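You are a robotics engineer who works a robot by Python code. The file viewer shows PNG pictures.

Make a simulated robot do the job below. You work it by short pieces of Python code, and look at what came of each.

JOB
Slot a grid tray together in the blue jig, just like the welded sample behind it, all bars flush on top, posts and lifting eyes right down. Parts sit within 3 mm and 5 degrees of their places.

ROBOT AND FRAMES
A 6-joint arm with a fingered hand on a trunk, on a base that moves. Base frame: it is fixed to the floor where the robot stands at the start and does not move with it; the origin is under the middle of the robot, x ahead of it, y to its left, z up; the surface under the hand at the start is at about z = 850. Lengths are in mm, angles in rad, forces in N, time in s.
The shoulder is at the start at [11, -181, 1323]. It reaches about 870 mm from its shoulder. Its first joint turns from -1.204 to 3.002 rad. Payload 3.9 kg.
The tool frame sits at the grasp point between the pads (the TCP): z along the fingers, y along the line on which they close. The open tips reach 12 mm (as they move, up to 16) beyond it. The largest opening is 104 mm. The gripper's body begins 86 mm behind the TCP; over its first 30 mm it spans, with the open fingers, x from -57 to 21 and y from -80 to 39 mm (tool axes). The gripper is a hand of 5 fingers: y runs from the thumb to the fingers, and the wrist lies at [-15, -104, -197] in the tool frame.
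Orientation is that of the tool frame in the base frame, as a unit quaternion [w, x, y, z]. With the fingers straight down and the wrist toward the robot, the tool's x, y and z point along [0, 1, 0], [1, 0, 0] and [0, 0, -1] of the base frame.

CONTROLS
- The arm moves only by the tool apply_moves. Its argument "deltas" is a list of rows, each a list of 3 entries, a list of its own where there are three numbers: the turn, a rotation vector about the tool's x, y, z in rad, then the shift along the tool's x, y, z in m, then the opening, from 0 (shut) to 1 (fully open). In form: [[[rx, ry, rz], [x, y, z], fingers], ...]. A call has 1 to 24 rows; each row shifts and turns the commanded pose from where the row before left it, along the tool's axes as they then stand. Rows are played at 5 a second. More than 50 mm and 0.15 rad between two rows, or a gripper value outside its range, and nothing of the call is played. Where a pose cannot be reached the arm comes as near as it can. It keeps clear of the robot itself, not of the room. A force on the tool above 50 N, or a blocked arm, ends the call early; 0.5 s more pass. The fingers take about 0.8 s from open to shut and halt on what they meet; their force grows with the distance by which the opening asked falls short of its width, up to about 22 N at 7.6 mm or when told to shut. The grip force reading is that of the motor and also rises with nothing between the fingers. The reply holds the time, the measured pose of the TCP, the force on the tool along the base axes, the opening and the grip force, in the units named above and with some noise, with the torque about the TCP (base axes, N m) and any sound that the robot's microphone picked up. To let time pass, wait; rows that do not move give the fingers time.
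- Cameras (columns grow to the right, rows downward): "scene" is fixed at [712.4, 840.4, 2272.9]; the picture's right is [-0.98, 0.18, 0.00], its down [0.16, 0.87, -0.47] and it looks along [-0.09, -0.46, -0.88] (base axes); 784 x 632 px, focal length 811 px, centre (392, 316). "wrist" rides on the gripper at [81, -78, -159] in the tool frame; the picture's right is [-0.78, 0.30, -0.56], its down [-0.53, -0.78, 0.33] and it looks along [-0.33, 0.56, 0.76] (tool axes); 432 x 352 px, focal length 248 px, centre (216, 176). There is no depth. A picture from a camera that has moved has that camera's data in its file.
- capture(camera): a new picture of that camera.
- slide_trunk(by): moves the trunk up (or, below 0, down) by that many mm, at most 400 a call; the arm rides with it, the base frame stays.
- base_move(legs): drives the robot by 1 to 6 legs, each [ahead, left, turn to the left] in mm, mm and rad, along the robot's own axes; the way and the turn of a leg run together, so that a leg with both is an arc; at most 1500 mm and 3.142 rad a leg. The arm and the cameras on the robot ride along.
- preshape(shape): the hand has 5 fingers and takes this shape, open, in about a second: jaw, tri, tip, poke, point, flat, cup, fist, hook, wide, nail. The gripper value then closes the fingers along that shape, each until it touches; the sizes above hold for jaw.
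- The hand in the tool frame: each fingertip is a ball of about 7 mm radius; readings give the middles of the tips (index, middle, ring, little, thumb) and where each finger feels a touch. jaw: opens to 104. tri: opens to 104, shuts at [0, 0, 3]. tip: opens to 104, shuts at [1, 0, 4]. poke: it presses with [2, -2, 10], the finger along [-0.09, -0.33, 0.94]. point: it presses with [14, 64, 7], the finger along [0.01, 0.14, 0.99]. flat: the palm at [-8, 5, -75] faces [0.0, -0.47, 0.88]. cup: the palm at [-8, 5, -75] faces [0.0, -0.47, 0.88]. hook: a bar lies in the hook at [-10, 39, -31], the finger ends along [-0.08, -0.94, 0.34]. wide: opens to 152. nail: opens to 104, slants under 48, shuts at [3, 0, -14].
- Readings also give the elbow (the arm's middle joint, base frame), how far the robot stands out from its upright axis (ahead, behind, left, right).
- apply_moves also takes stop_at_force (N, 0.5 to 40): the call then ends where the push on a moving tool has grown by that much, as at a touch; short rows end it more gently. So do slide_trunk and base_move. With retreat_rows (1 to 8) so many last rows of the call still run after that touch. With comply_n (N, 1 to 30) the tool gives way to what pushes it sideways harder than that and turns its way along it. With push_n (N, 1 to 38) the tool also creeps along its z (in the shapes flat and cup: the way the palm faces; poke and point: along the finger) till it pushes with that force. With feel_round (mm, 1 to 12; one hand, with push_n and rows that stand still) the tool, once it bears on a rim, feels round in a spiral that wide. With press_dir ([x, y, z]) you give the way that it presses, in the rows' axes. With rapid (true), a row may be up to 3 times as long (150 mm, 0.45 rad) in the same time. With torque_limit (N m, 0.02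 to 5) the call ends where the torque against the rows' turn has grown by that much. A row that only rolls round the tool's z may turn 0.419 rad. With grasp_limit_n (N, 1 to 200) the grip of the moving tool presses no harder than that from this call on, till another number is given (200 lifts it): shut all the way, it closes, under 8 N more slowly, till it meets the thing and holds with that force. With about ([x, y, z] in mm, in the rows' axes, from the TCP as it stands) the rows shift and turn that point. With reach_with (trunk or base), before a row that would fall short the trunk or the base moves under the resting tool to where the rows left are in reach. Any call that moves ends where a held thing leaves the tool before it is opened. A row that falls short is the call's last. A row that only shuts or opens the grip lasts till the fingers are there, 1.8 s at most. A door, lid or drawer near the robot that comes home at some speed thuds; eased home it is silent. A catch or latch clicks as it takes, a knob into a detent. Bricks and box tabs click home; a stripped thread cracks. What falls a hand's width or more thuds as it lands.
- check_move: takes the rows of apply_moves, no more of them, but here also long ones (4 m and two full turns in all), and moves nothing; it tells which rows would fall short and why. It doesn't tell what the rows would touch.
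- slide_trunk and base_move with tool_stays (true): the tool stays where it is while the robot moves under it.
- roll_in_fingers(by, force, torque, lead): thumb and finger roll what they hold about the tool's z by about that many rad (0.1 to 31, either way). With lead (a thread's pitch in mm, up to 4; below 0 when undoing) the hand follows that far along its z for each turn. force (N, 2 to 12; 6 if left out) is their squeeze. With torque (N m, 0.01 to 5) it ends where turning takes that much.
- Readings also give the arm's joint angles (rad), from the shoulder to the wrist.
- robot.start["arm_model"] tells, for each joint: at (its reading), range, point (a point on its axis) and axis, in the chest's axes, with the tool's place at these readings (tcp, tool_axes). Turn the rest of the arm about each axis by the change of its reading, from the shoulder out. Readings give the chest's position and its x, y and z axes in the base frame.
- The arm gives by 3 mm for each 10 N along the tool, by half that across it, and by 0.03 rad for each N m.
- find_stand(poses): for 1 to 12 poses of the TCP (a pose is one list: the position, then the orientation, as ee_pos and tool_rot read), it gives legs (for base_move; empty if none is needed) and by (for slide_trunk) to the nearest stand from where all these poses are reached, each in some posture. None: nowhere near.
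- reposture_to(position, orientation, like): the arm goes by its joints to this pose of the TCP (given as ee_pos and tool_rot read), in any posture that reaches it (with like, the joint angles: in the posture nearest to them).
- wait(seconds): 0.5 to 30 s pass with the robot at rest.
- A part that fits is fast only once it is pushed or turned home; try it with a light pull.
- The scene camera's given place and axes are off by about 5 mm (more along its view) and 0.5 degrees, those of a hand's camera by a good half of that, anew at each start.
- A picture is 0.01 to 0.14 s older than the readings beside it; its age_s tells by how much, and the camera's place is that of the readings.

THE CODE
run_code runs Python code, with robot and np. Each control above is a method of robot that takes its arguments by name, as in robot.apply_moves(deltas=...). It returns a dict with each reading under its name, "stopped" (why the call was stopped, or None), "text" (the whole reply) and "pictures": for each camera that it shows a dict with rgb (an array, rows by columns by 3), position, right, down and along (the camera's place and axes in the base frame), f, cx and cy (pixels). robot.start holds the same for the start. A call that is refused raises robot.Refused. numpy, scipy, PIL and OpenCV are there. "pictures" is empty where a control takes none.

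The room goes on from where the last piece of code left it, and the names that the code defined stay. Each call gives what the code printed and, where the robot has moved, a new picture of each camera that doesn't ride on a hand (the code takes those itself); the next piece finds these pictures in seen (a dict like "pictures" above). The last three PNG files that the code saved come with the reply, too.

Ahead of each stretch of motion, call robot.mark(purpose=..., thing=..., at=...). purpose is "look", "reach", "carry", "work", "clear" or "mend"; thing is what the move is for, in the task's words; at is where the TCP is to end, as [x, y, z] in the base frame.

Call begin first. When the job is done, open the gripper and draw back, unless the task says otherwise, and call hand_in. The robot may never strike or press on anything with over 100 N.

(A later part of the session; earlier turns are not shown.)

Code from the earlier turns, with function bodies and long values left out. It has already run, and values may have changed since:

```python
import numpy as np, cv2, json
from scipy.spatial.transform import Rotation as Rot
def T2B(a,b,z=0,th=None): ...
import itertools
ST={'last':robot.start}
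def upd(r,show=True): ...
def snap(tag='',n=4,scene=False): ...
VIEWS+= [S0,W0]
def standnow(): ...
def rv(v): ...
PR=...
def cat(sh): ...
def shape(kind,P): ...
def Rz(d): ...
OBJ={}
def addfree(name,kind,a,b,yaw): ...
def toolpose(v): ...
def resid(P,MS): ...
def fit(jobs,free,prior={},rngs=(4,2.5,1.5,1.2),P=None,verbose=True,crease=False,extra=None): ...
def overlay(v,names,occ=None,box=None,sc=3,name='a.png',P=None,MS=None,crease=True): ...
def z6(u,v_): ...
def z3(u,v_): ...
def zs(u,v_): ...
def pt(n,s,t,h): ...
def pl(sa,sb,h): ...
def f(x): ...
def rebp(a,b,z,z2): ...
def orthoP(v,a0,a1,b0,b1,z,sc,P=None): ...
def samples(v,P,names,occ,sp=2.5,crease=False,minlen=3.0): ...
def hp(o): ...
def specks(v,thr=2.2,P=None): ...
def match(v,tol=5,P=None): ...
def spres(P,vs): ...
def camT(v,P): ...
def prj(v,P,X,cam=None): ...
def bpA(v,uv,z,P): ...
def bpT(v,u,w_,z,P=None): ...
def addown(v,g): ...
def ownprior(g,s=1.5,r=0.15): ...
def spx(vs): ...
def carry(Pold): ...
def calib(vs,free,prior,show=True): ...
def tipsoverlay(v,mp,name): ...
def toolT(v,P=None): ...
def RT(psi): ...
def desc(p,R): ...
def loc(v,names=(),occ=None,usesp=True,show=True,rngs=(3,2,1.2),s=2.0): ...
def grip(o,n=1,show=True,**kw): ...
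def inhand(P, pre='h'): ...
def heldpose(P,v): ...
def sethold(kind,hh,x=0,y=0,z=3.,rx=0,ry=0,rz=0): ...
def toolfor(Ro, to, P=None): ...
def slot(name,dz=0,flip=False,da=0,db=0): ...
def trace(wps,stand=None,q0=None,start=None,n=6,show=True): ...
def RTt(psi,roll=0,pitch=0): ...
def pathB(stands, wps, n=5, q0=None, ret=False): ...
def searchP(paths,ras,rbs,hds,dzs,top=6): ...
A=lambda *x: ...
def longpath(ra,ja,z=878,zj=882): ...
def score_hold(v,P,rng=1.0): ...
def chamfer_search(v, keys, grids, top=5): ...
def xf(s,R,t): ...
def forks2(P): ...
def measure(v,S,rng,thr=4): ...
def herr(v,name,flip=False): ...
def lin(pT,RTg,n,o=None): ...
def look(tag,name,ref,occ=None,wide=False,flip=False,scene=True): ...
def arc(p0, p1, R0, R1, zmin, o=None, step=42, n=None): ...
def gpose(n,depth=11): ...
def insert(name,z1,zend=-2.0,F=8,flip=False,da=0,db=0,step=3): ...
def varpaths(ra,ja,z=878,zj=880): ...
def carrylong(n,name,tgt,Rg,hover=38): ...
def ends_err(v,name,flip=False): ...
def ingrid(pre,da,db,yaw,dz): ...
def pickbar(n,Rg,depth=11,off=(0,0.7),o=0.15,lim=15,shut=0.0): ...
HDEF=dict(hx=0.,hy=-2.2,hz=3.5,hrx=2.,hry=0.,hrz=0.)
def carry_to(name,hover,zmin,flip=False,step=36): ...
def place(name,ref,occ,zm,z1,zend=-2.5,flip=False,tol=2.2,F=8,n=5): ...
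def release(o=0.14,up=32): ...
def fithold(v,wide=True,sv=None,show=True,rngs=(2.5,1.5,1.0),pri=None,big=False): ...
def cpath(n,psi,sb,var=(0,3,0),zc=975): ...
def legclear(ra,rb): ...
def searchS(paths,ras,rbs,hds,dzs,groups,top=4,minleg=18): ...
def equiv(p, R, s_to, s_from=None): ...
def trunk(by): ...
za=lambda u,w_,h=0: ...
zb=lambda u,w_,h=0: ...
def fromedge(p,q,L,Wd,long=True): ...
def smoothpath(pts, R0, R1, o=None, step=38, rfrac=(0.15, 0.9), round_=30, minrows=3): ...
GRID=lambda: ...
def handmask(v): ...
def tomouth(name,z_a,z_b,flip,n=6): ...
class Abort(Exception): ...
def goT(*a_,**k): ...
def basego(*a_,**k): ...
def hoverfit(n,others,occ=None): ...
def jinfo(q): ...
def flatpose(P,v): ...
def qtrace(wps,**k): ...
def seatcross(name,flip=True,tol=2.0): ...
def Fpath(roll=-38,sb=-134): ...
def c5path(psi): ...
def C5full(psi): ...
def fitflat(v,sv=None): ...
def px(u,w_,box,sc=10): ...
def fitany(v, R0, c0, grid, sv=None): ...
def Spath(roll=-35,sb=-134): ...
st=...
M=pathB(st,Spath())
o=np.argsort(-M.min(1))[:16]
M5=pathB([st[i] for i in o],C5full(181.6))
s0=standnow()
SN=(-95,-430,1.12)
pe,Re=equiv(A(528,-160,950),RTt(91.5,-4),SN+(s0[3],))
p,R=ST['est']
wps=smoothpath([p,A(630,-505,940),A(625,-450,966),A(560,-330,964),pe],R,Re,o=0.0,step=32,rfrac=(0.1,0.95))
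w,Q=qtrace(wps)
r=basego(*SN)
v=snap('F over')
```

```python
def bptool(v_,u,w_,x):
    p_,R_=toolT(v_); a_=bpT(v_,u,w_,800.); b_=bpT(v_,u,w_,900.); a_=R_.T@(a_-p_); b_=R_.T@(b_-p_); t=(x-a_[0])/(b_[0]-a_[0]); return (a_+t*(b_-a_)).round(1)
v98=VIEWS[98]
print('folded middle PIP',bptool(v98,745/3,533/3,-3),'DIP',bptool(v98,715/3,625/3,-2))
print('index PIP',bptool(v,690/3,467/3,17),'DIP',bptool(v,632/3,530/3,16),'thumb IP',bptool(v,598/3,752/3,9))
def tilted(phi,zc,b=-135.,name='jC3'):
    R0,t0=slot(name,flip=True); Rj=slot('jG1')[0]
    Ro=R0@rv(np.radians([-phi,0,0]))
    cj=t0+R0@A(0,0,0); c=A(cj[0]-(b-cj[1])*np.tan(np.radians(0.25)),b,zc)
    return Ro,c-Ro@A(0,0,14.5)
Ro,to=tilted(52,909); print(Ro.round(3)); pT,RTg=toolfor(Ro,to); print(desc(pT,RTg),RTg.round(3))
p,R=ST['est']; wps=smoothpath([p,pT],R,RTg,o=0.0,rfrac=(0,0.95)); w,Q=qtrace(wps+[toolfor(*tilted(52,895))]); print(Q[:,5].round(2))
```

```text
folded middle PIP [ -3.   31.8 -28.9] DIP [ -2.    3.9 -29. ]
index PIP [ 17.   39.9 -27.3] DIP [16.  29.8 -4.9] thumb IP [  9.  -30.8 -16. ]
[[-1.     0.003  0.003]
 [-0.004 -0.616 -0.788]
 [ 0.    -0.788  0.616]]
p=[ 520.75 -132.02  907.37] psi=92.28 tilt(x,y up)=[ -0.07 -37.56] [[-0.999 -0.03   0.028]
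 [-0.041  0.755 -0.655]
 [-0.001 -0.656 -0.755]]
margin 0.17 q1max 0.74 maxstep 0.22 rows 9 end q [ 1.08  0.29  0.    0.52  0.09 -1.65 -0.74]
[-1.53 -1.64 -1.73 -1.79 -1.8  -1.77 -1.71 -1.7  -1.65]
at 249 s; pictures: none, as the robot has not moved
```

```python
PHI=55.5
pT,RTg=toolfor(*tilted(PHI,908.5)); wps=smoothpath([p,pT],R,RTg,o=0.0,rfrac=(0,0.9),step=10)
w,Q=qtrace(wps+[toolfor(*tilted(PHI,895))])
r=goT(wps); print(r['fingertips'])
v=snap('F tilted'); loc(v,GRID(),GRID()+['h'],s=3,rngs=(4,2,1.2))
fitflat(v,snap('s',scene=True,n=2))
def tilterr(v,zc):
    Rh,th=heldpose(PR,v); Ro,to=tilted(PHI,zc); c=th+Rh@A(0,0,14.5); c0=to+Ro@A(0,0,14.5)
    print('centre off',(c-c0).round(2),'rot',np.degrees(Rot.from_matrix(Rh@Ro.T).as_rotvec()).round(2),'mouths',[((th+Rh@A(s,0,0))-(to+Ro@A(s,0,0))).round(2) for s in(90,-90)])
tilterr(v,908.5)
overlay(v,GRID()+['h'],GRID()+['h'],None,3,'w.png')
```

```text
margin 0.21 q1max 0.74 maxstep 0.2 rows 9 end q [ 1.    0.31  0.    0.69  0.16 -1.69 -0.73]
t 250.4 T [ 521.2 -136.1  908. ] psi 92.24 tilt [ -0.26 -34.98] F [0.4, 0.0, -1.7] M [0.03, 0.01, 0.02] w 23.0 g 10.0 stop None
   > touch: [[9.1, 13.5, 4.4], [-7.9, 13.6, 4.3], -, -, [-0.5, -16.3, 3.4]]
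   > joints allow a turn about the tool's z of: [1.92, -0.175]
   > stops so far: 1, the hardest at 52 N
[[8.8, 18.6, 3.6], [-7.6, 18.8, 4.7], [-25.7, -4.4, -66.1], [-37.4, -6.3, -70.1], [-0.6, -20.1, 3.2]]
loc v120 specks 21 own [2.92 0.64 0.85 0.06 0.19 0.11] p=[ 520.98 -133.78  907.52] psi=92.39 tilt(x,y up)=[ -0.08 -34.77]
held 157.3 {'hx': 1.02, 'hy': -2.78, 'hz': 1.15, 'hrx': -92.55, 'hry': 0.48, 'hrz': 2.59}
 centre [ 520.09 -136.73  908.29] long axis [-1.    -0.004  0.012] up axis [ 0.01  -0.821  0.571]
centre off [ 0.33 -1.73 -0.21] rot [-0.32  0.7  -0.01] mouths [array([ 0.23, -1.76,  0.83]), array([ 0.22, -1.8 , -1.39])]
at 250 s; pictures: scene, w.png
```

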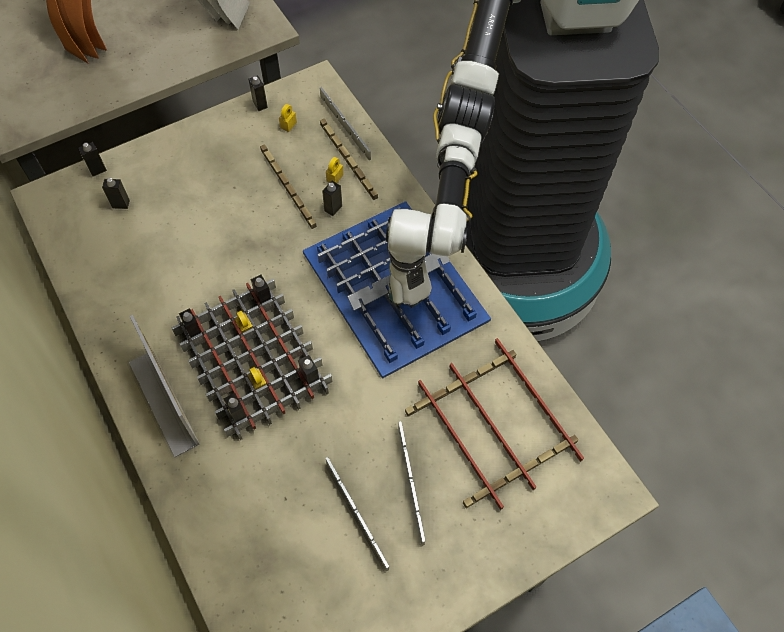

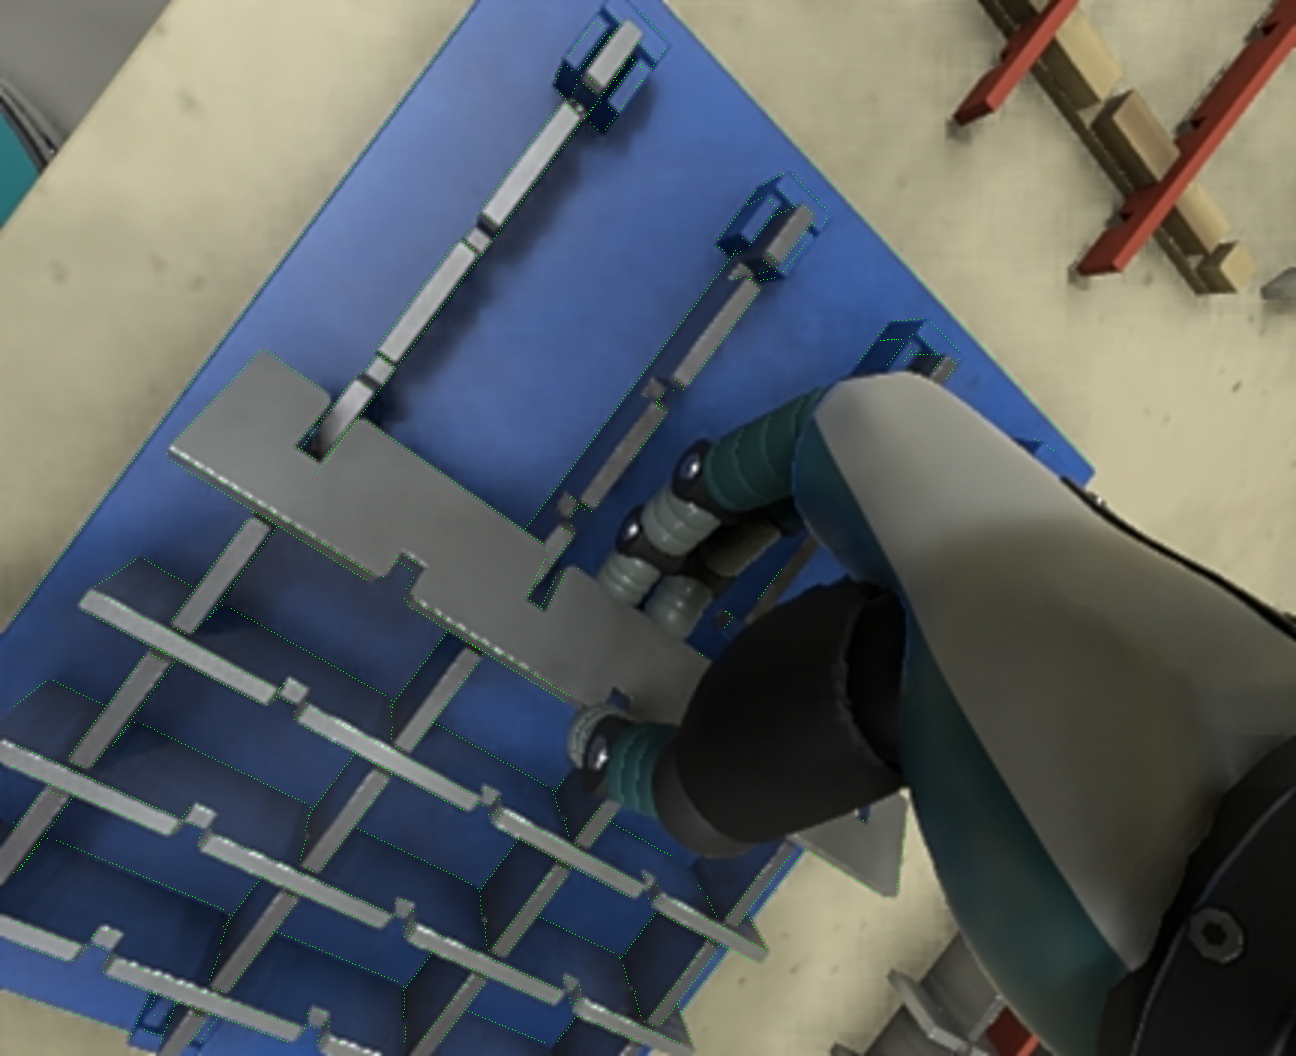

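```python
p1,R1=toolfor(*tilted(PHI,906,b=-135.5)); p2,R2=toolfor(*tilted(PHI,895.6,b=-135.5))
r=goT([(p1,R1,0.0,2),(p2,R2,0.0,1.8)],stop_at_force=3); print(r['fingertips']); ST['cmd']=ST['est']
v=snap('F astride'); loc(v,GRID(),GRID()+['h'],s=3,rngs=(4,2,1.2))
fitflat(v,snap('s',scene=True,n=2)); tilterr(v,895.05)
overlay(v,GRID()+['h'],GRID()+['h'],None,3,'w.png')
```

```text
t 252.3 T [ 520.8 -133.4  897. ] psi 91.74 tilt [ -0.83 -34.77] F [-0.1, 0.0, -2.1] M [0.01, 0.03, 0.04] w 23.1 g 9.9 stop None
   > touch: [[8.7, 13.3, 3.4], [-8.2, 13.7, 4.5], -, -, [0.0, -15.3, 3.7]]
   > joints allow a turn about the tool's z of: [1.92, -0.175]
   > stops so far: 1, the hardest at 52 N
[[8.8, 18.6, 3.6], [-7.6, 18.8, 4.7], [-25.7, -4.4, -66.1], [-37.4, -6.3, -70.1], [0.1, -18.6, 2.1]]
loc v122 specks 17 own [0.15 0.55 1.59 0.28 0.12 0.14] p=[ 521.11 -133.18  895.03] psi=91.81 tilt(x,y up)=[ -0.87 -34.54]
held 157.1 {'hx': 0.93, 'hy': -2.72, 'hz': 0.88, 'hrx': -91.8, 'hry': 0.86, 'hrz': 2.68}
 centre [ 520.28 -135.92  895.95] long axis [-1.    -0.004  0.005] up axis [ 0.006 -0.817  0.577]
centre off [ 0.52 -0.92  0.9 ] rot [-0.76  0.26 -0.03] mouths [array([ 0.49, -0.98,  1.16]), array([ 0.49, -1.08,  0.33])]
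at 252 s; pictures: scene, w.png
```

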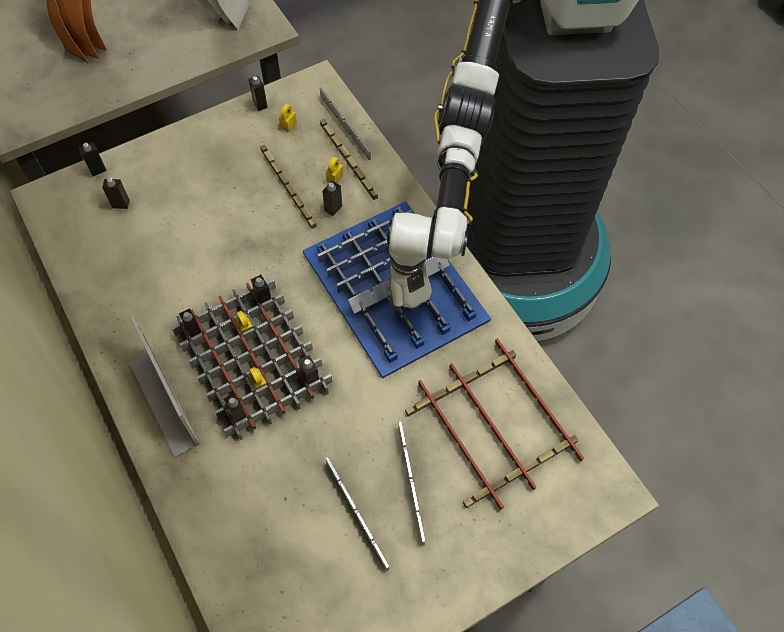

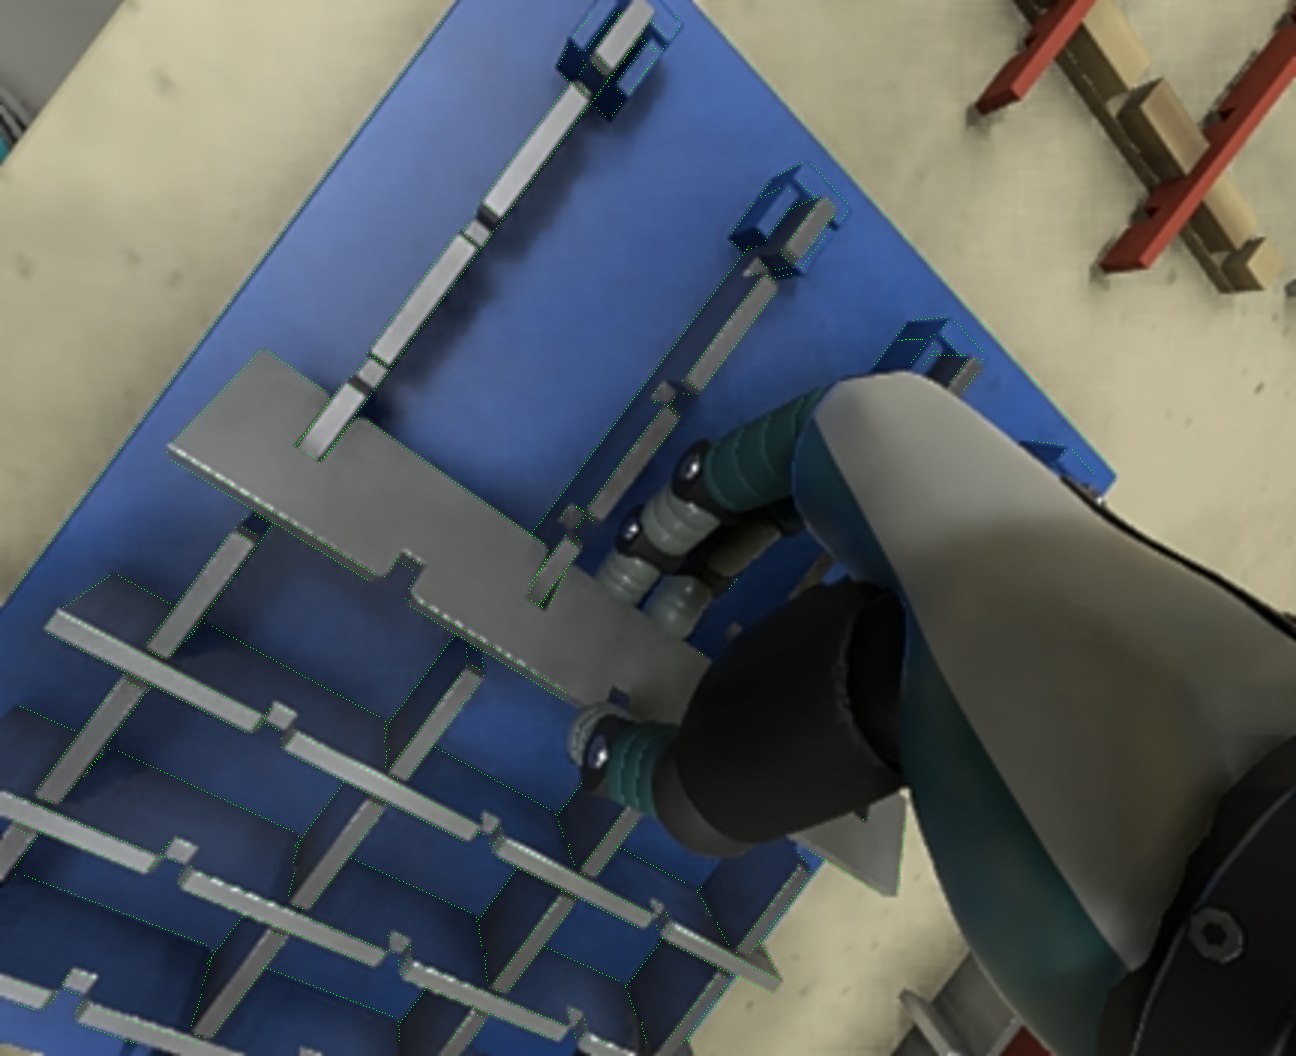

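```python
p,R=ST['est']; Rr=R.T@A(0,0,-1.0)/1000
r=upd(robot.apply_moves(deltas=[[[0,0,0],Rr.tolist(),0.0],[[0,0,0],[0,0,0],0.27],[[0,0,0],[0,0,0],0.36]]+[[[0,0,0],[0,0,0],0.36]]*4)); ST['open']=0.36; print(r['fingertips'])
v=snap('F released'); loc(v,GRID(),GRID(),s=3,rngs=(3,2,1.2))
overlay(v,GRID(),GRID(),None,3,'w.png')
```

```text
t 254.3 T [ 521.4 -134.4  894.5] psi 91.83 tilt [ -0.9  -34.78] F [-0.1, 0.3, -0.2] M [0.02, -0.02, -0.02] w 38.1 g 0.0 stop None
   > mean force: [-0.05, -0.13, 0.01]
   > joints allow a turn about the tool's z of: [1.92, -0.175]
   > stops so far: 1, the hardest at 52 N
[[9.1, 25.8, 3.9], [-8.6, 26.0, 3.9], [-25.2, -6.5, -54.6], [-36.5, -7.9, -61.9], [-0.1, -26.2, 3.0]]
loc v124 specks 17 own [1.98 0.44 1.65 0.22 0.04 0.04] p=[ 521.18 -133.46  893.34] psi=91.83 tilt(x,y up)=[ -0.84 -34.52]
at 254 s; pictures: scene, w.png
```

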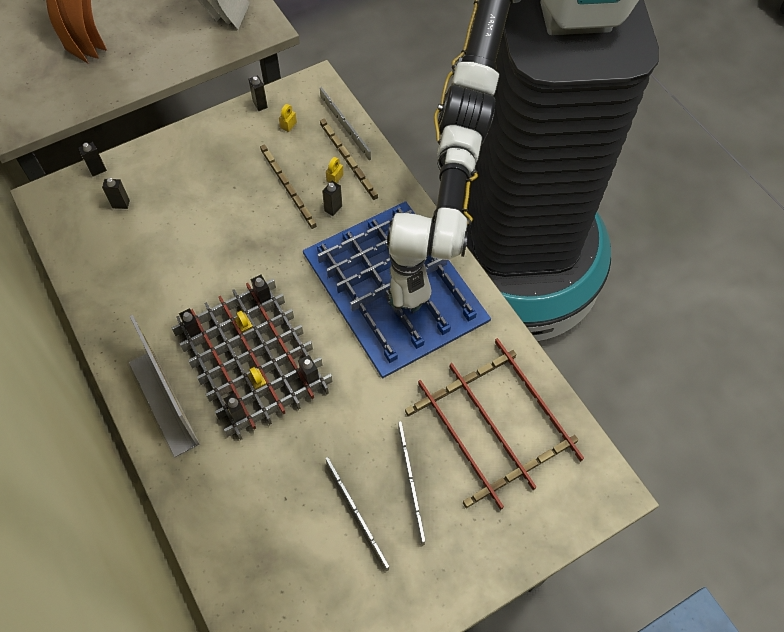

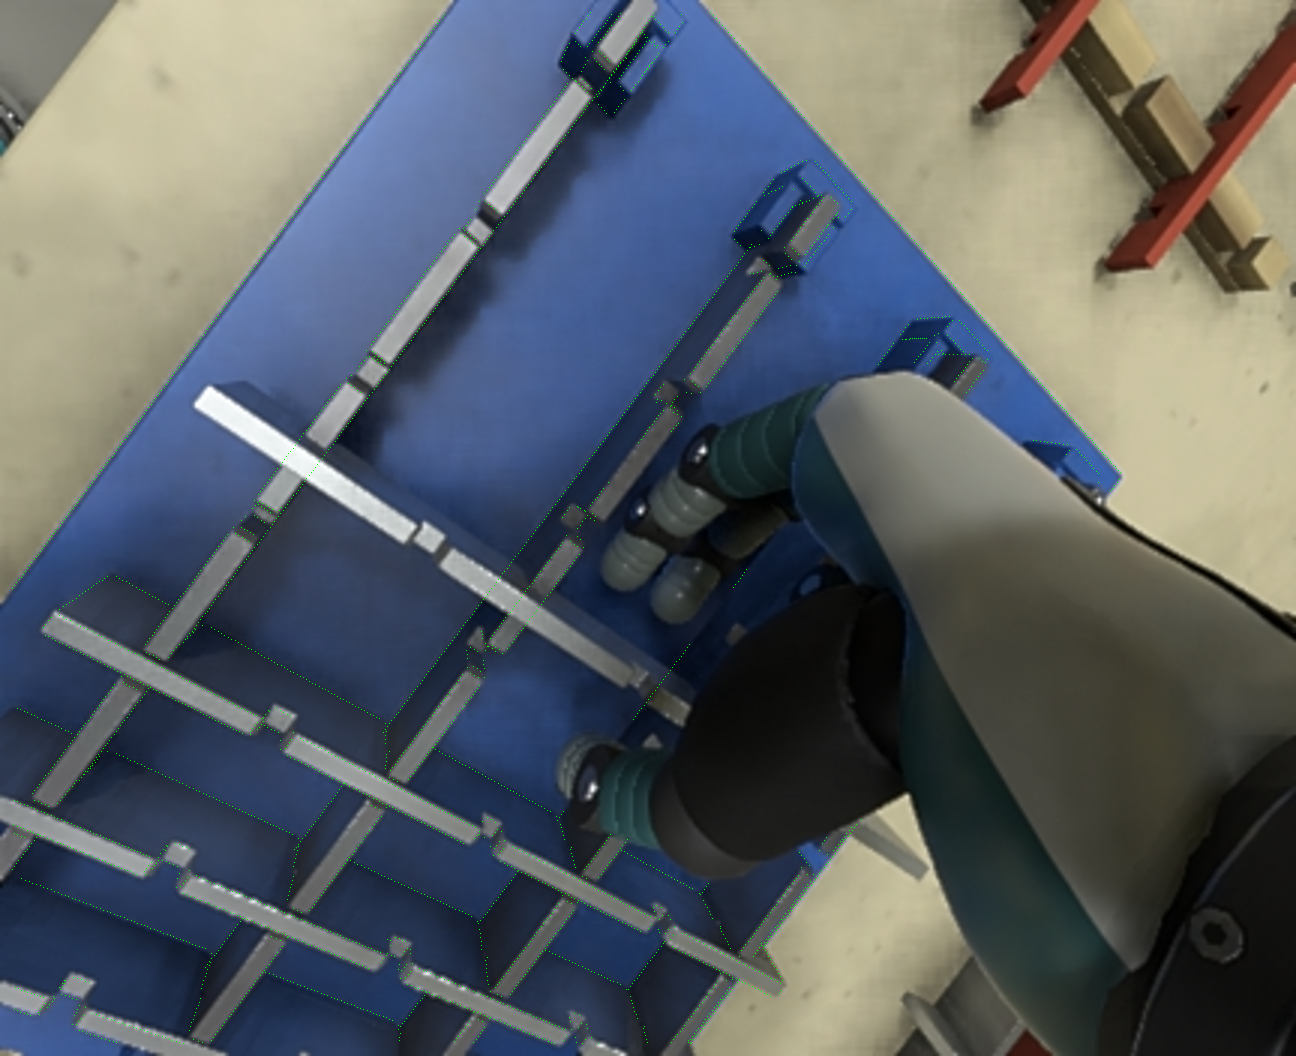

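```python
OBJ['AS']=('cross',lambda P,v_: (Rz(P['ASy']),A(P['ASa'],P['ASb'],slot('jC3')[1][2]+14.5)))
PR.update(ASa=520.,ASb=-134.,ASy=0.25)
fit([(v,['AS'],GRID()+['AS'])],['ASa','ASb','ASy'],dict(ASa=1,ASb=4,ASy=3),rngs=(5,3,1.5,1),crease=True)
overlay(v,['AS'],GRID()+['AS'],None,3,'w.png')
tgt,y_=gpose('AS',14); Rg=RT(90+y_); tgt=tgt+Rg@A(0,1.5,0); p,R=ST['est']; print(desc(tgt,Rg))
d=Rot.from_matrix(R.T@Rg).as_rotvec()
wps=[(p+(tgt-p)*f_,R@rv(d*f_),o_,20) for f_,o_ in zip((0.05,0.17,0.34,0.53,0.71,0.86,0.96,1.0),(0.36,0.36,0.36,0.33,0.29,0.24,0.2,0.17))]
w,Q=qtrace(wps)
```

```text
n 164 mad 0.087 ASa=520.16±0.18 ASb=-135.41±0.07 ASy=-0.14±0.05
p=[ 520.16 -133.91  896.98] psi=89.86 tilt(x,y up)=[0. 0.]
margin 0.29 q1max 0.67 maxstep 0.16 rows 8 end q [ 0.45  0.67  0.    1.46  0.95 -1.34 -0.5 ]
at 254 s; pictures: w.png
```

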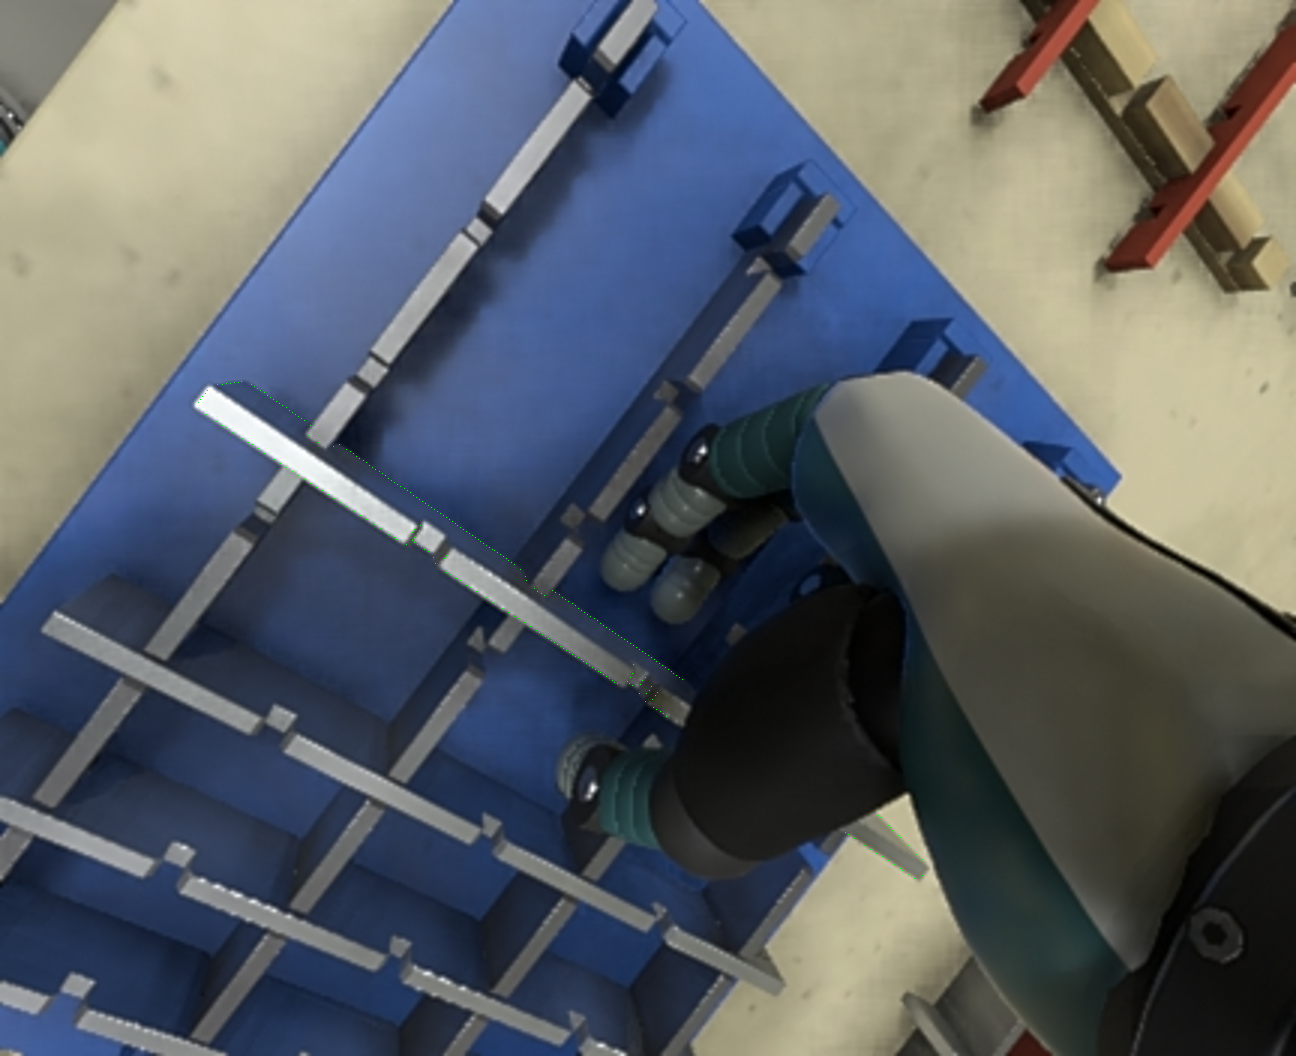

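```python
robot.mark(purpose='reach',thing='cross bar',at=T2B(*tgt).tolist())
r=goT(wps,stop_at_force=8)
v=snap('AS grasp'); loc(v,GRID()+['AS'],GRID()+['AS'],s=3); p,R=ST['est']; print('off',(p-tgt).round(2))
if np.abs(p-tgt).max()<2.5 and not r['stopped']:
    r=grip(0.0,grasp_limit_n=15); print(r['fingertips'])
    sethold('cross',PR['Hc']-14); PR.update(HDEF)
    v=look('AS held','jC3',GRID(),wide=True,flip=True)
overlay(v,GRID()+['h'],GRID()+['h'],None,3,'w.png')
```

```text
t 257.2 T [ 519.7 -135.6  898.1] psi 89.64 tilt [-0.06 -0.36] F [-0.3, -0.1, 0.4] M [0.01, -0.01, 0.0] w 16.1 g 0.1 stop None
   > joints allow a turn about the tool's z of: [2.967, -0.873]
   > stops so far: 1, the hardest at 52 N
loc v125 specks 16 own [ 2.47  0.34 -0.15  0.29 -0.01  0.09] p=[ 520.2 -134.   897.5] psi=89.75 tilt(x,y up)=[-0.12  0.1 ]
off [ 0.04 -0.09  0.52]
t 258.3 T [ 519.5 -135.4  898.1] psi 89.64 tilt [-0.06 -0.36] F [-1.1, -0.2, 0.0] M [-0.03, 0.01, -0.06] w 0.0 g 14.7 stop None
   > mean force: [-0.16, 0.02, 0.54]
   > touch: [[9.1, 0.1, 4.3], [-9.5, 0.4, 2.9], -, -, [-0.1, -5.1, 2.6]]
   > joints allow a turn about the tool's z of: [2.967, -0.873]
   > stops so far: 1, the hardest at 52 N
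[[9.2, 4.3, 3.9], [-8.7, 5.2, 2.9], [-25.4, -7.0, -58.2], [-36.0, -8.3, -63.8], [0.2, -10.0, 3.6]]
loc v126 specks 14 own [2.55 0.43 0.03 0.28 0.01 0.06] p=[ 519.95 -133.85  897.57] psi=89.69 tilt(x,y up)=[-0.06  0.08]
held 150.3 {'hx': -0.14, 'hy': -4.31, 'hz': 3.71, 'hrx': -0.11, 'hry': 0.15, 'hrz': -2.19}
  with scene {'hx': 0.23, 'hy': -3.83, 'hz': 5.0, 'hrx': 0.24, 'hry': -0.19, 'hrz': -2.01}
bottom centre off [ 0.2  15.83 14.87] rot(a,b,z) deg [0.2  0.09 1.63] ends [array([ 0.26, 12.71, 15.03]), array([ 0.15, 18.96, 14.7 ])]
at 258 s; pictures: scene, w.png
```

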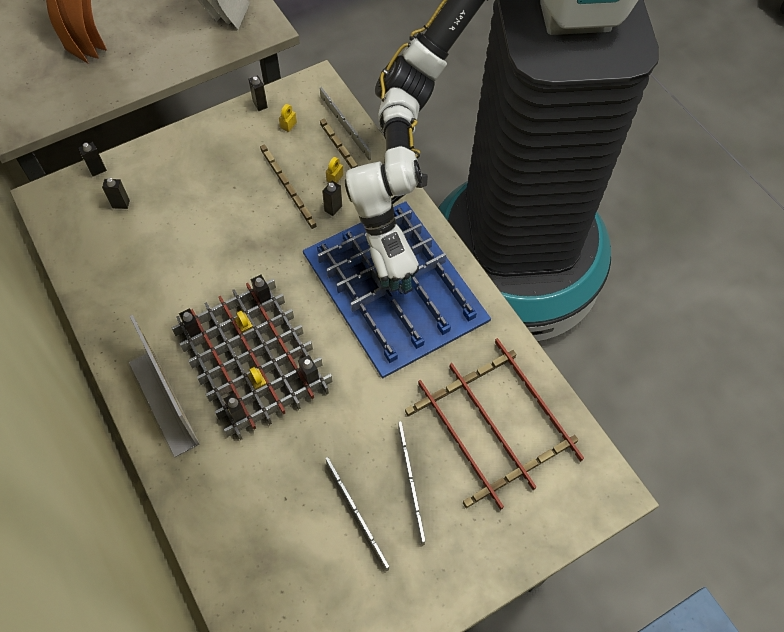

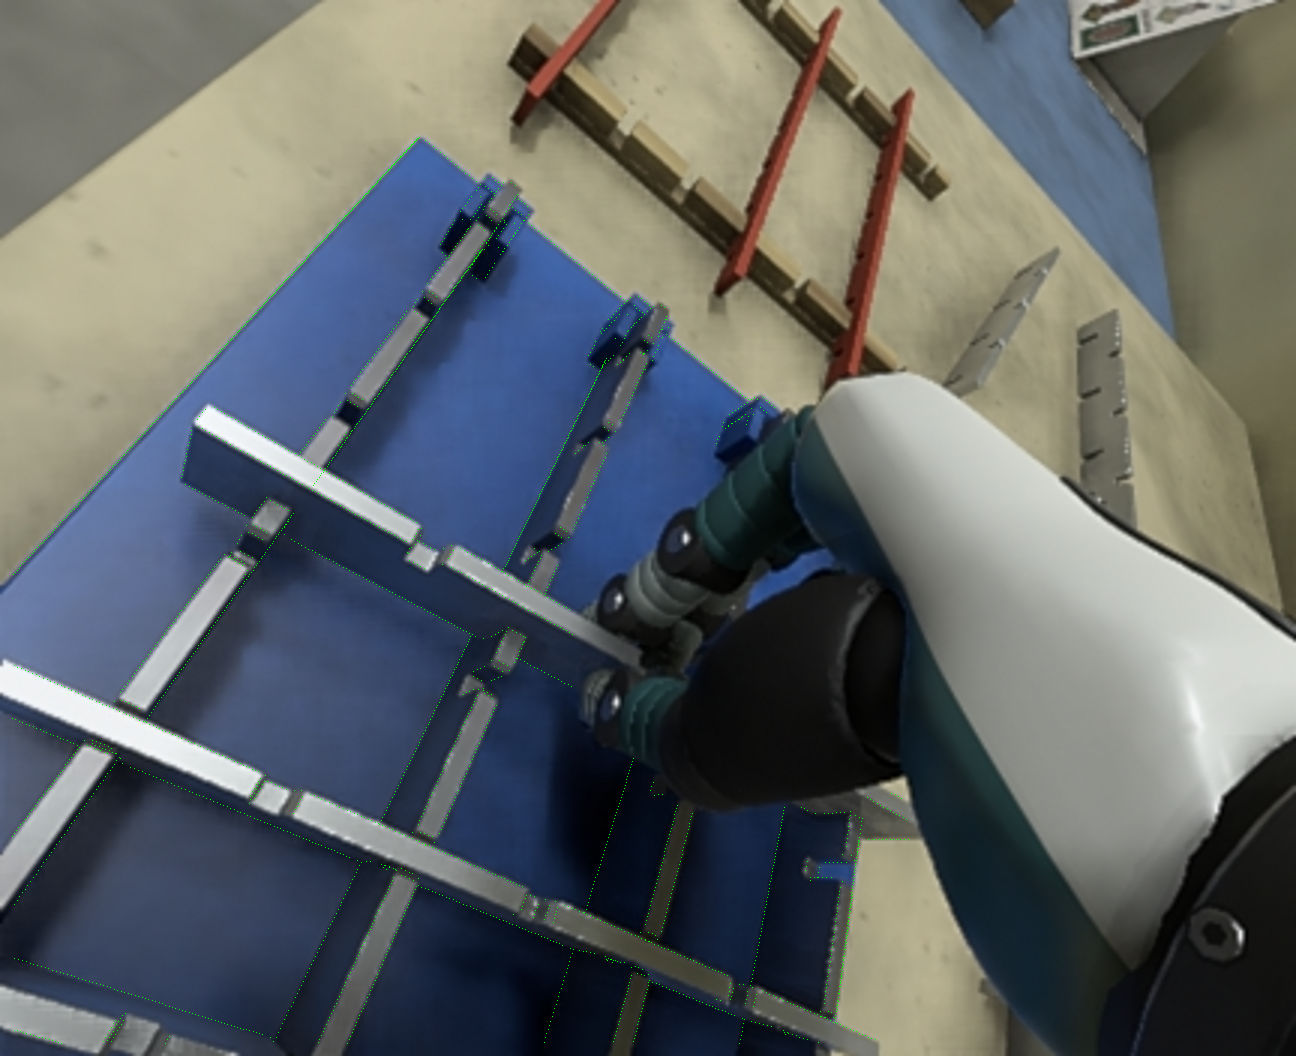

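```python
name='jC3'; robot.mark(purpose='carry',thing='cross bar',at=T2B(*toolfor(*slot(name,0,flip=True))[0]).tolist())
p,R=ST['est']; p1,R1=toolfor(*slot(name,17.5,True)); d=Rot.from_matrix(R.T@R1).as_rotvec()
wps=[(p+A(0,0,2.5),R,0.0,5)]+[(A(*(p+(p1-p)*f_)[:2],p1[2]+0.3*(f_<1)),R@rv(d*f_),0.0,8) for f_ in (0.15,0.45,0.75,0.93,1.0)]
r=goT(wps,stop_at_force=6)
v=look(name+' mouth',name,GRID(),wide=True,flip=True); e=ends_err(v,name,True); print(e)
if e<2.0 and not r['stopped']:
    r=insert(name,15.0,-2.5,F=8,flip=True,step=2.5)
    v=look(name+' in',name,GRID(),flip=True)
overlay(v,GRID()+['h'],GRID()+['h'],None,3,'w.png')
```

```text
t 259.8 T [ 521.1 -150.7  900.7] psi 88.02 tilt [-0.38 -0.52] F [-0.4, 0.7, -2.0] M [0.03, -0.03, -0.04] w 0.0 g 14.3 stop None
   > touch: [[9.4, -0.6, 3.6], [-8.7, 1.6, 3.6], -, -, [0.3, -4.9, 2.8]]
   > joints allow a turn about the tool's z of: [2.967, -1.047]
   > stops so far: 1, the hardest at 52 N
loc v128 specks 16 own [ 0.78  2.38 -0.01  0.27 -0.17  0.11] p=[ 520.26 -148.64  899.45] psi=88.15 tilt(x,y up)=[-0.49 -0.12]
held 139.1 {'hx': -0.05, 'hy': -4.06, 'hz': 4.0, 'hrx': 3.02, 'hry': 1.43, 'hrz': -6.55}
  with scene {'hx': 0.11, 'hy': -3.74, 'hz': 4.99, 'hrx': 3.23, 'hry': 1.4, 'hrz': -6.5}
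bottom centre off [ 0.14  0.38 16.51] rot(a,b,z) deg [-3.15  0.99  4.44] ends [array([ 0.53, -8.05, 18.66]), array([-0.24,  8.81, 14.35])]
7.274920038187396
at 260 s; pictures: scene, w.png
```

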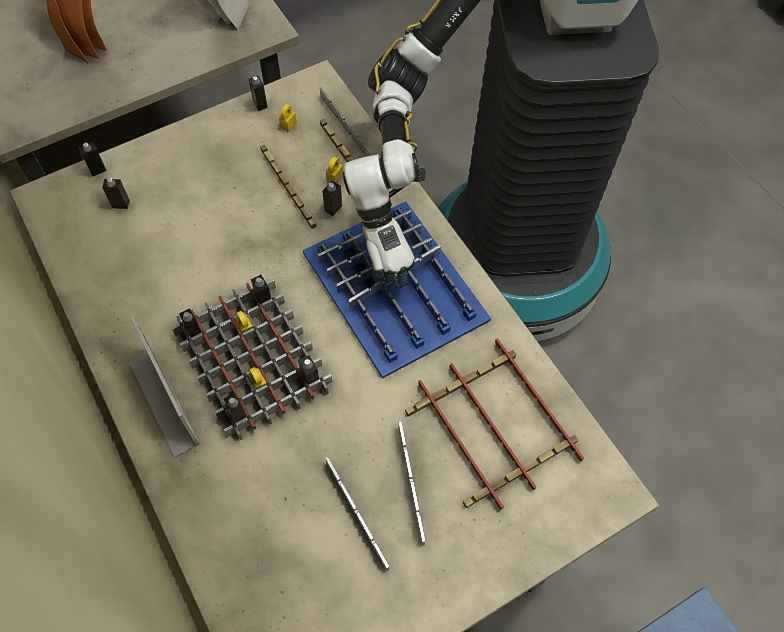

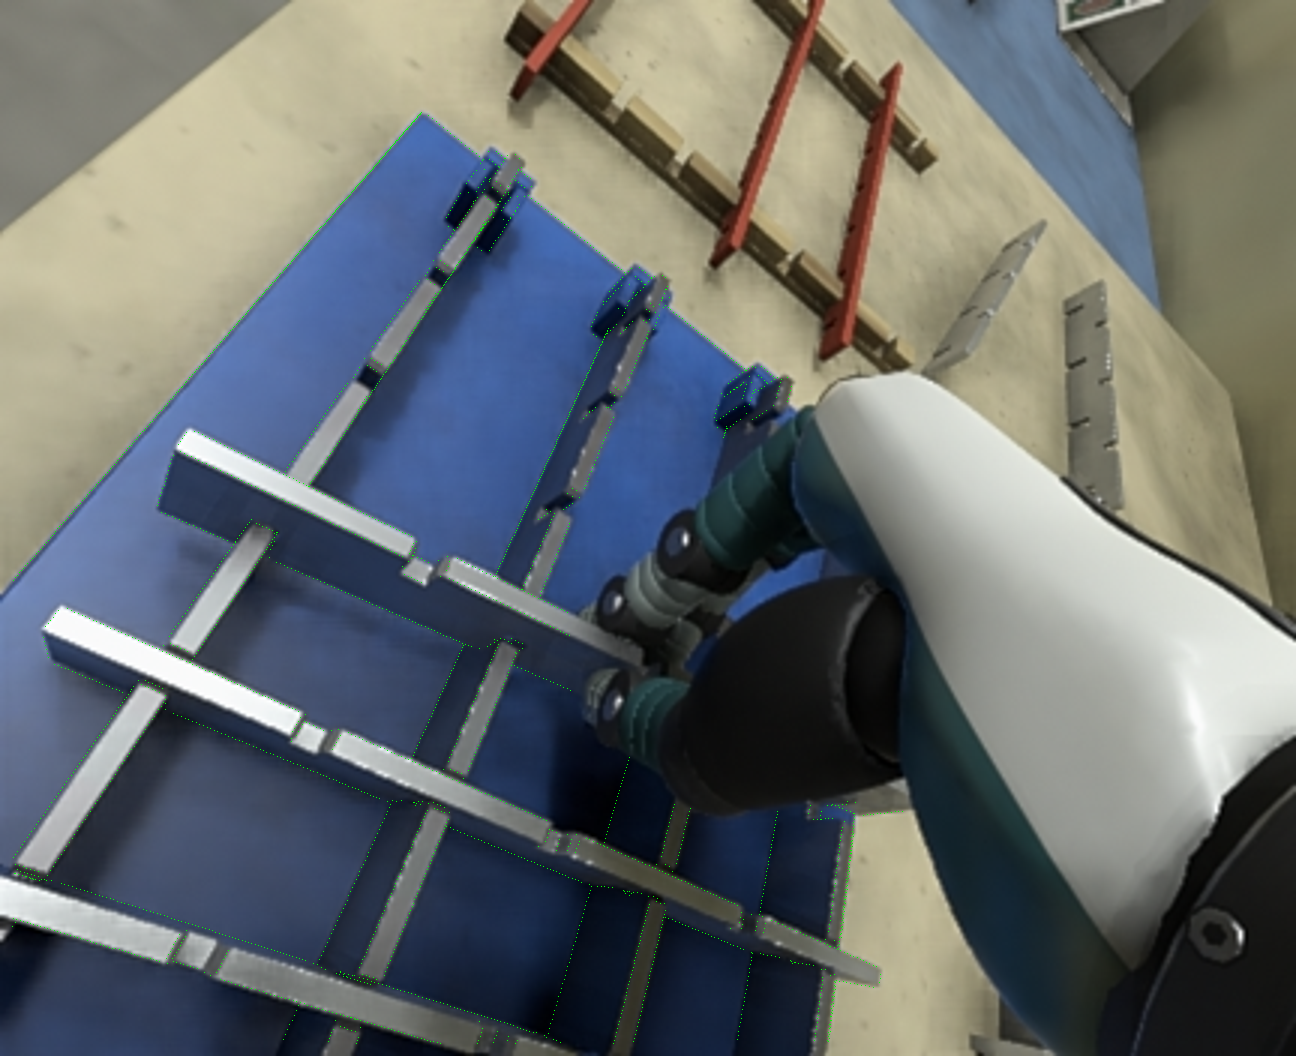

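```python
p1,R1=toolfor(*slot(name,17.3,True)); r=goT(lin(p1,R1,5),stop_at_force=6)
v=look(name+' mouth',name,GRID(),wide=True,flip=True); e=ends_err(v,name,True); print(e)
if e<2.0 and not r['stopped']:
    r=insert(name,15.0,-2.5,F=8,flip=True,step=2.5)
    v=look(name+' in',name,GRID(),flip=True)
overlay(v,GRID()+['h'],GRID()+['h'],None,3,'w.png')
```

```text
t 261.3 T [ 519.3 -152.6  899.9] psi 83.65 tilt [-0.81  3.02] F [0.3, -0.5, -2.2] M [0.01, 0.01, -0.01] w 0.0 g 15.3 stop None
   > touch: [[7.7, -1.2, 4.3], [-9.8, 2.4, 4.7], -, -, [0.8, -6.0, 3.3]]
   > joints allow a turn about the tool's z of: [3.142, -1.222]
   > stops so far: 1, the hardest at 52 N
loc v130 specks 14 own [ 0.8   1.04 -0.3   0.31 -0.26 -0.01] p=[ 519.93 -150.5   900.3 ] psi=83.66 tilt(x,y up)=[-0.84  3.39]
held 141.0 {'hx': -0.56, 'hy': -4.01, 'hz': 4.02, 'hrx': 4.64, 'hry': 2.31, 'hrz': -8.49}
  with scene {'hx': -0.69, 'hy': -4.3, 'hz': 3.09, 'hrx': 4.38, 'hry': 2.52, 'hrz': -8.6}
bottom centre off [-0.05 -0.71 17.09] rot(a,b,z) deg [-1.26  1.29  1.91] ends [array([ 0.05, -4.33, 19.6 ]), array([-0.16,  2.9 , 14.58])]
3.673658119130214
at 261 s; pictures: scene, w.png
```

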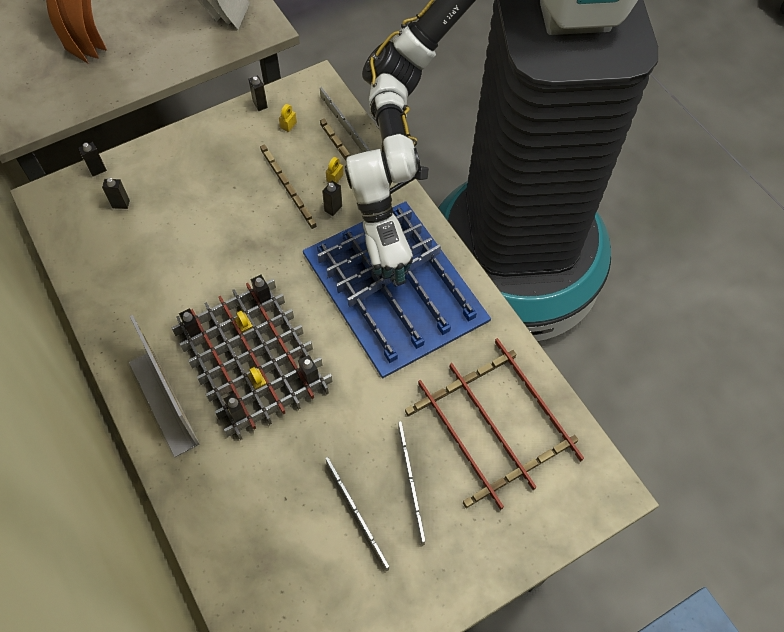

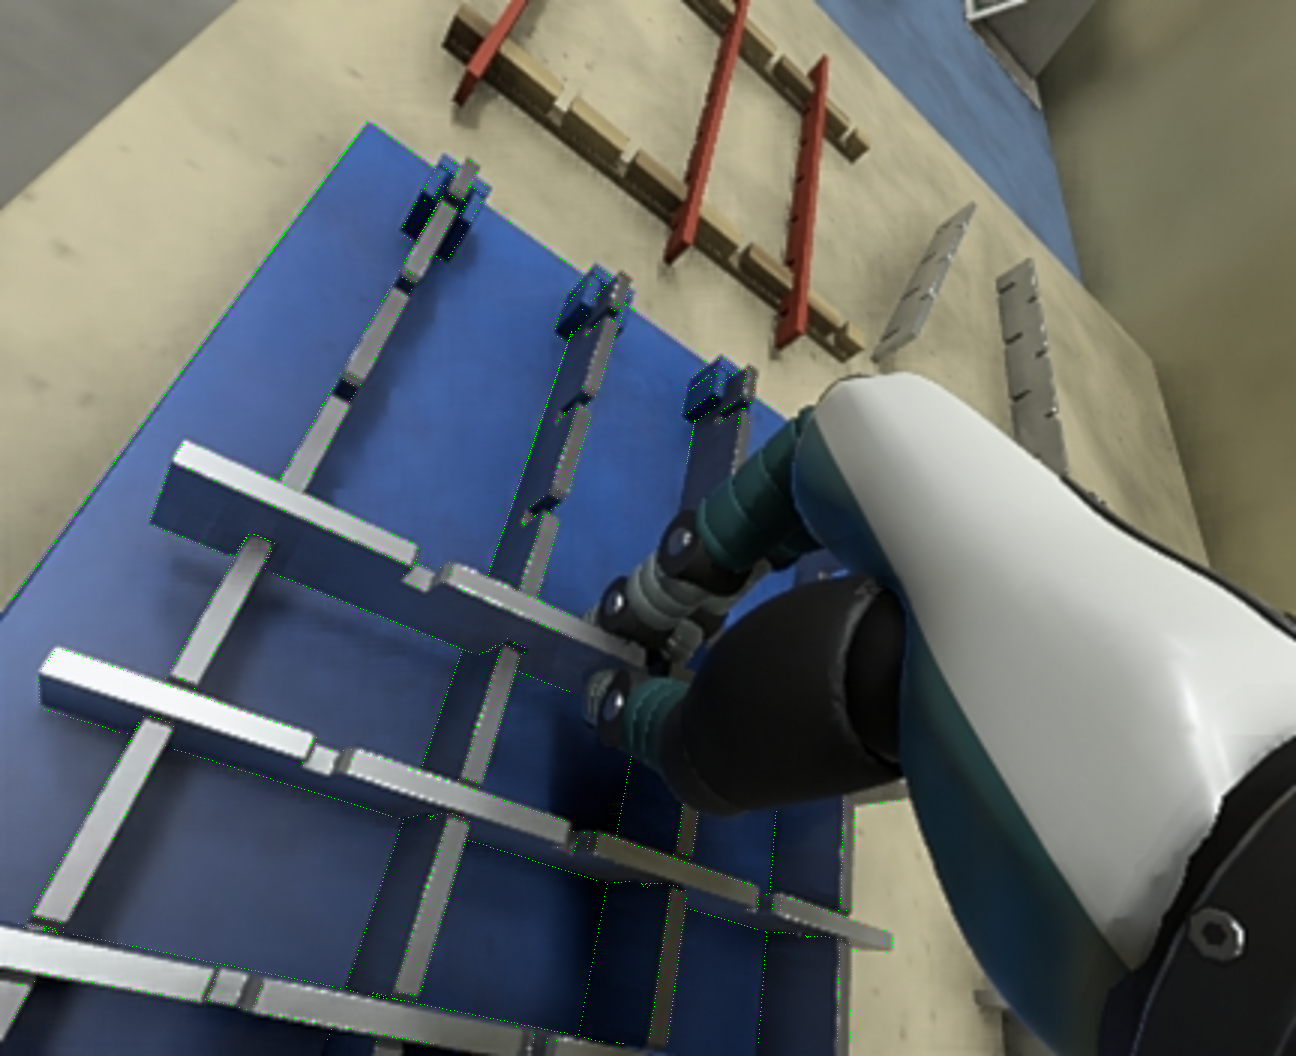

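```python
Ro,to=slot(name,17.3,True); Ro=rv(np.radians([0,-0.5,-0.3]))@Ro
p1,R1=toolfor(Ro,to+A(0,0.2,0)); r=goT(lin(p1,R1,4),stop_at_force=6)
v=look(name+' mouth',name,GRID(),wide=True,flip=True); e=ends_err(v,name,True); print(e)
if e<2.0 and not r['stopped']:
    r=insert(name,15.0,-2.5,F=8,flip=True,step=2.5)
    v=look(name+' in',name,GRID(),flip=True)
overlay(v,GRID()+['h'],GRID()+['h'],None,3,'w.png')
```

```text
t 262.4 T [ 519.1 -152.   900.3] psi 81.66 tilt [-2.6   4.23] F [0.4, -0.4, -2.3] M [-0.01, 0.02, -0.01] w 0.0 g 14.6 stop None
   > touch: [[6.6, -0.8, 4.5], [-9.3, 1.1, 2.8], -, -, [-0.2, -4.8, 2.9]]
   > joints allow a turn about the tool's z of: [2.793, -1.396]
   > stops so far: 1, the hardest at 52 N
loc v132 specks 15 own [ 1.14  0.74  0.95  0.14 -0.15  0.05] p=[ 520.05 -149.82  900.8 ] psi=81.78 tilt(x,y up)=[-2.75  4.4 ]
held 138.9 {'hx': -0.74, 'hy': -4.05, 'hz': 4.03, 'hrx': 4.31, 'hry': 1.35, 'hrz': -8.5}
  with scene {'hx': -0.56, 'hy': -3.81, 'hz': 4.74, 'hrx': 4.52, 'hry': 1.02, 'hrz': -8.36}
bottom centre off [ 1.05  0.23 17.54] rot(a,b,z) deg [-0.23 -1.71 -0.13] ends [array([ 1.1 ,  0.47, 14.27]), array([ 1.000e+00, -1.000e-02,  2.081e+01])]
1.1698888687350224
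t 264.6 T [ 519.1 -151.6  883.7] psi 81.72 tilt [-1.12  4.26] F [1.0, -0.2, 3.3] M [-0.01, 0.0, 0.02] w 0.0 g 15.0 stop None
   > touch: [[6.9, -0.1, 3.8], [-10.8, 2.6, 3.0], -, -, [-0.2, -5.0, 2.8]]
   > joints allow a turn about the tool's z of: [3.142, -1.222]
   > stops so far: 1, the hardest at 52 N
loc v134 specks 9 own [ 1.25  1.41  0.81  0.2  -0.17  0.08] p=[ 519.18 -150.5   882.95] psi=81.71 tilt(x,y up)=[-1.13  4.55]
held 128.0 {'hx': -0.86, 'hy': -4.07, 'hz': 3.48, 'hrx': 4.35, 'hry': 1.45, 'hrz': -8.53}
  with scene {'hx': -0.65, 'hy': -3.66, 'hz': 4.65, 'hrx': 4.58, 'hry': 1.41, 'hrz': -8.51}
bottom centre off [-0.28 -0.41  0.2 ] rot(a,b,z) deg [ 0.11 -0.02 -0.04] ends [array([-0.28, -0.34,  0.15]), array([-0.28, -0.48,  0.25])]
at 265 s; pictures: scene, w.png
```

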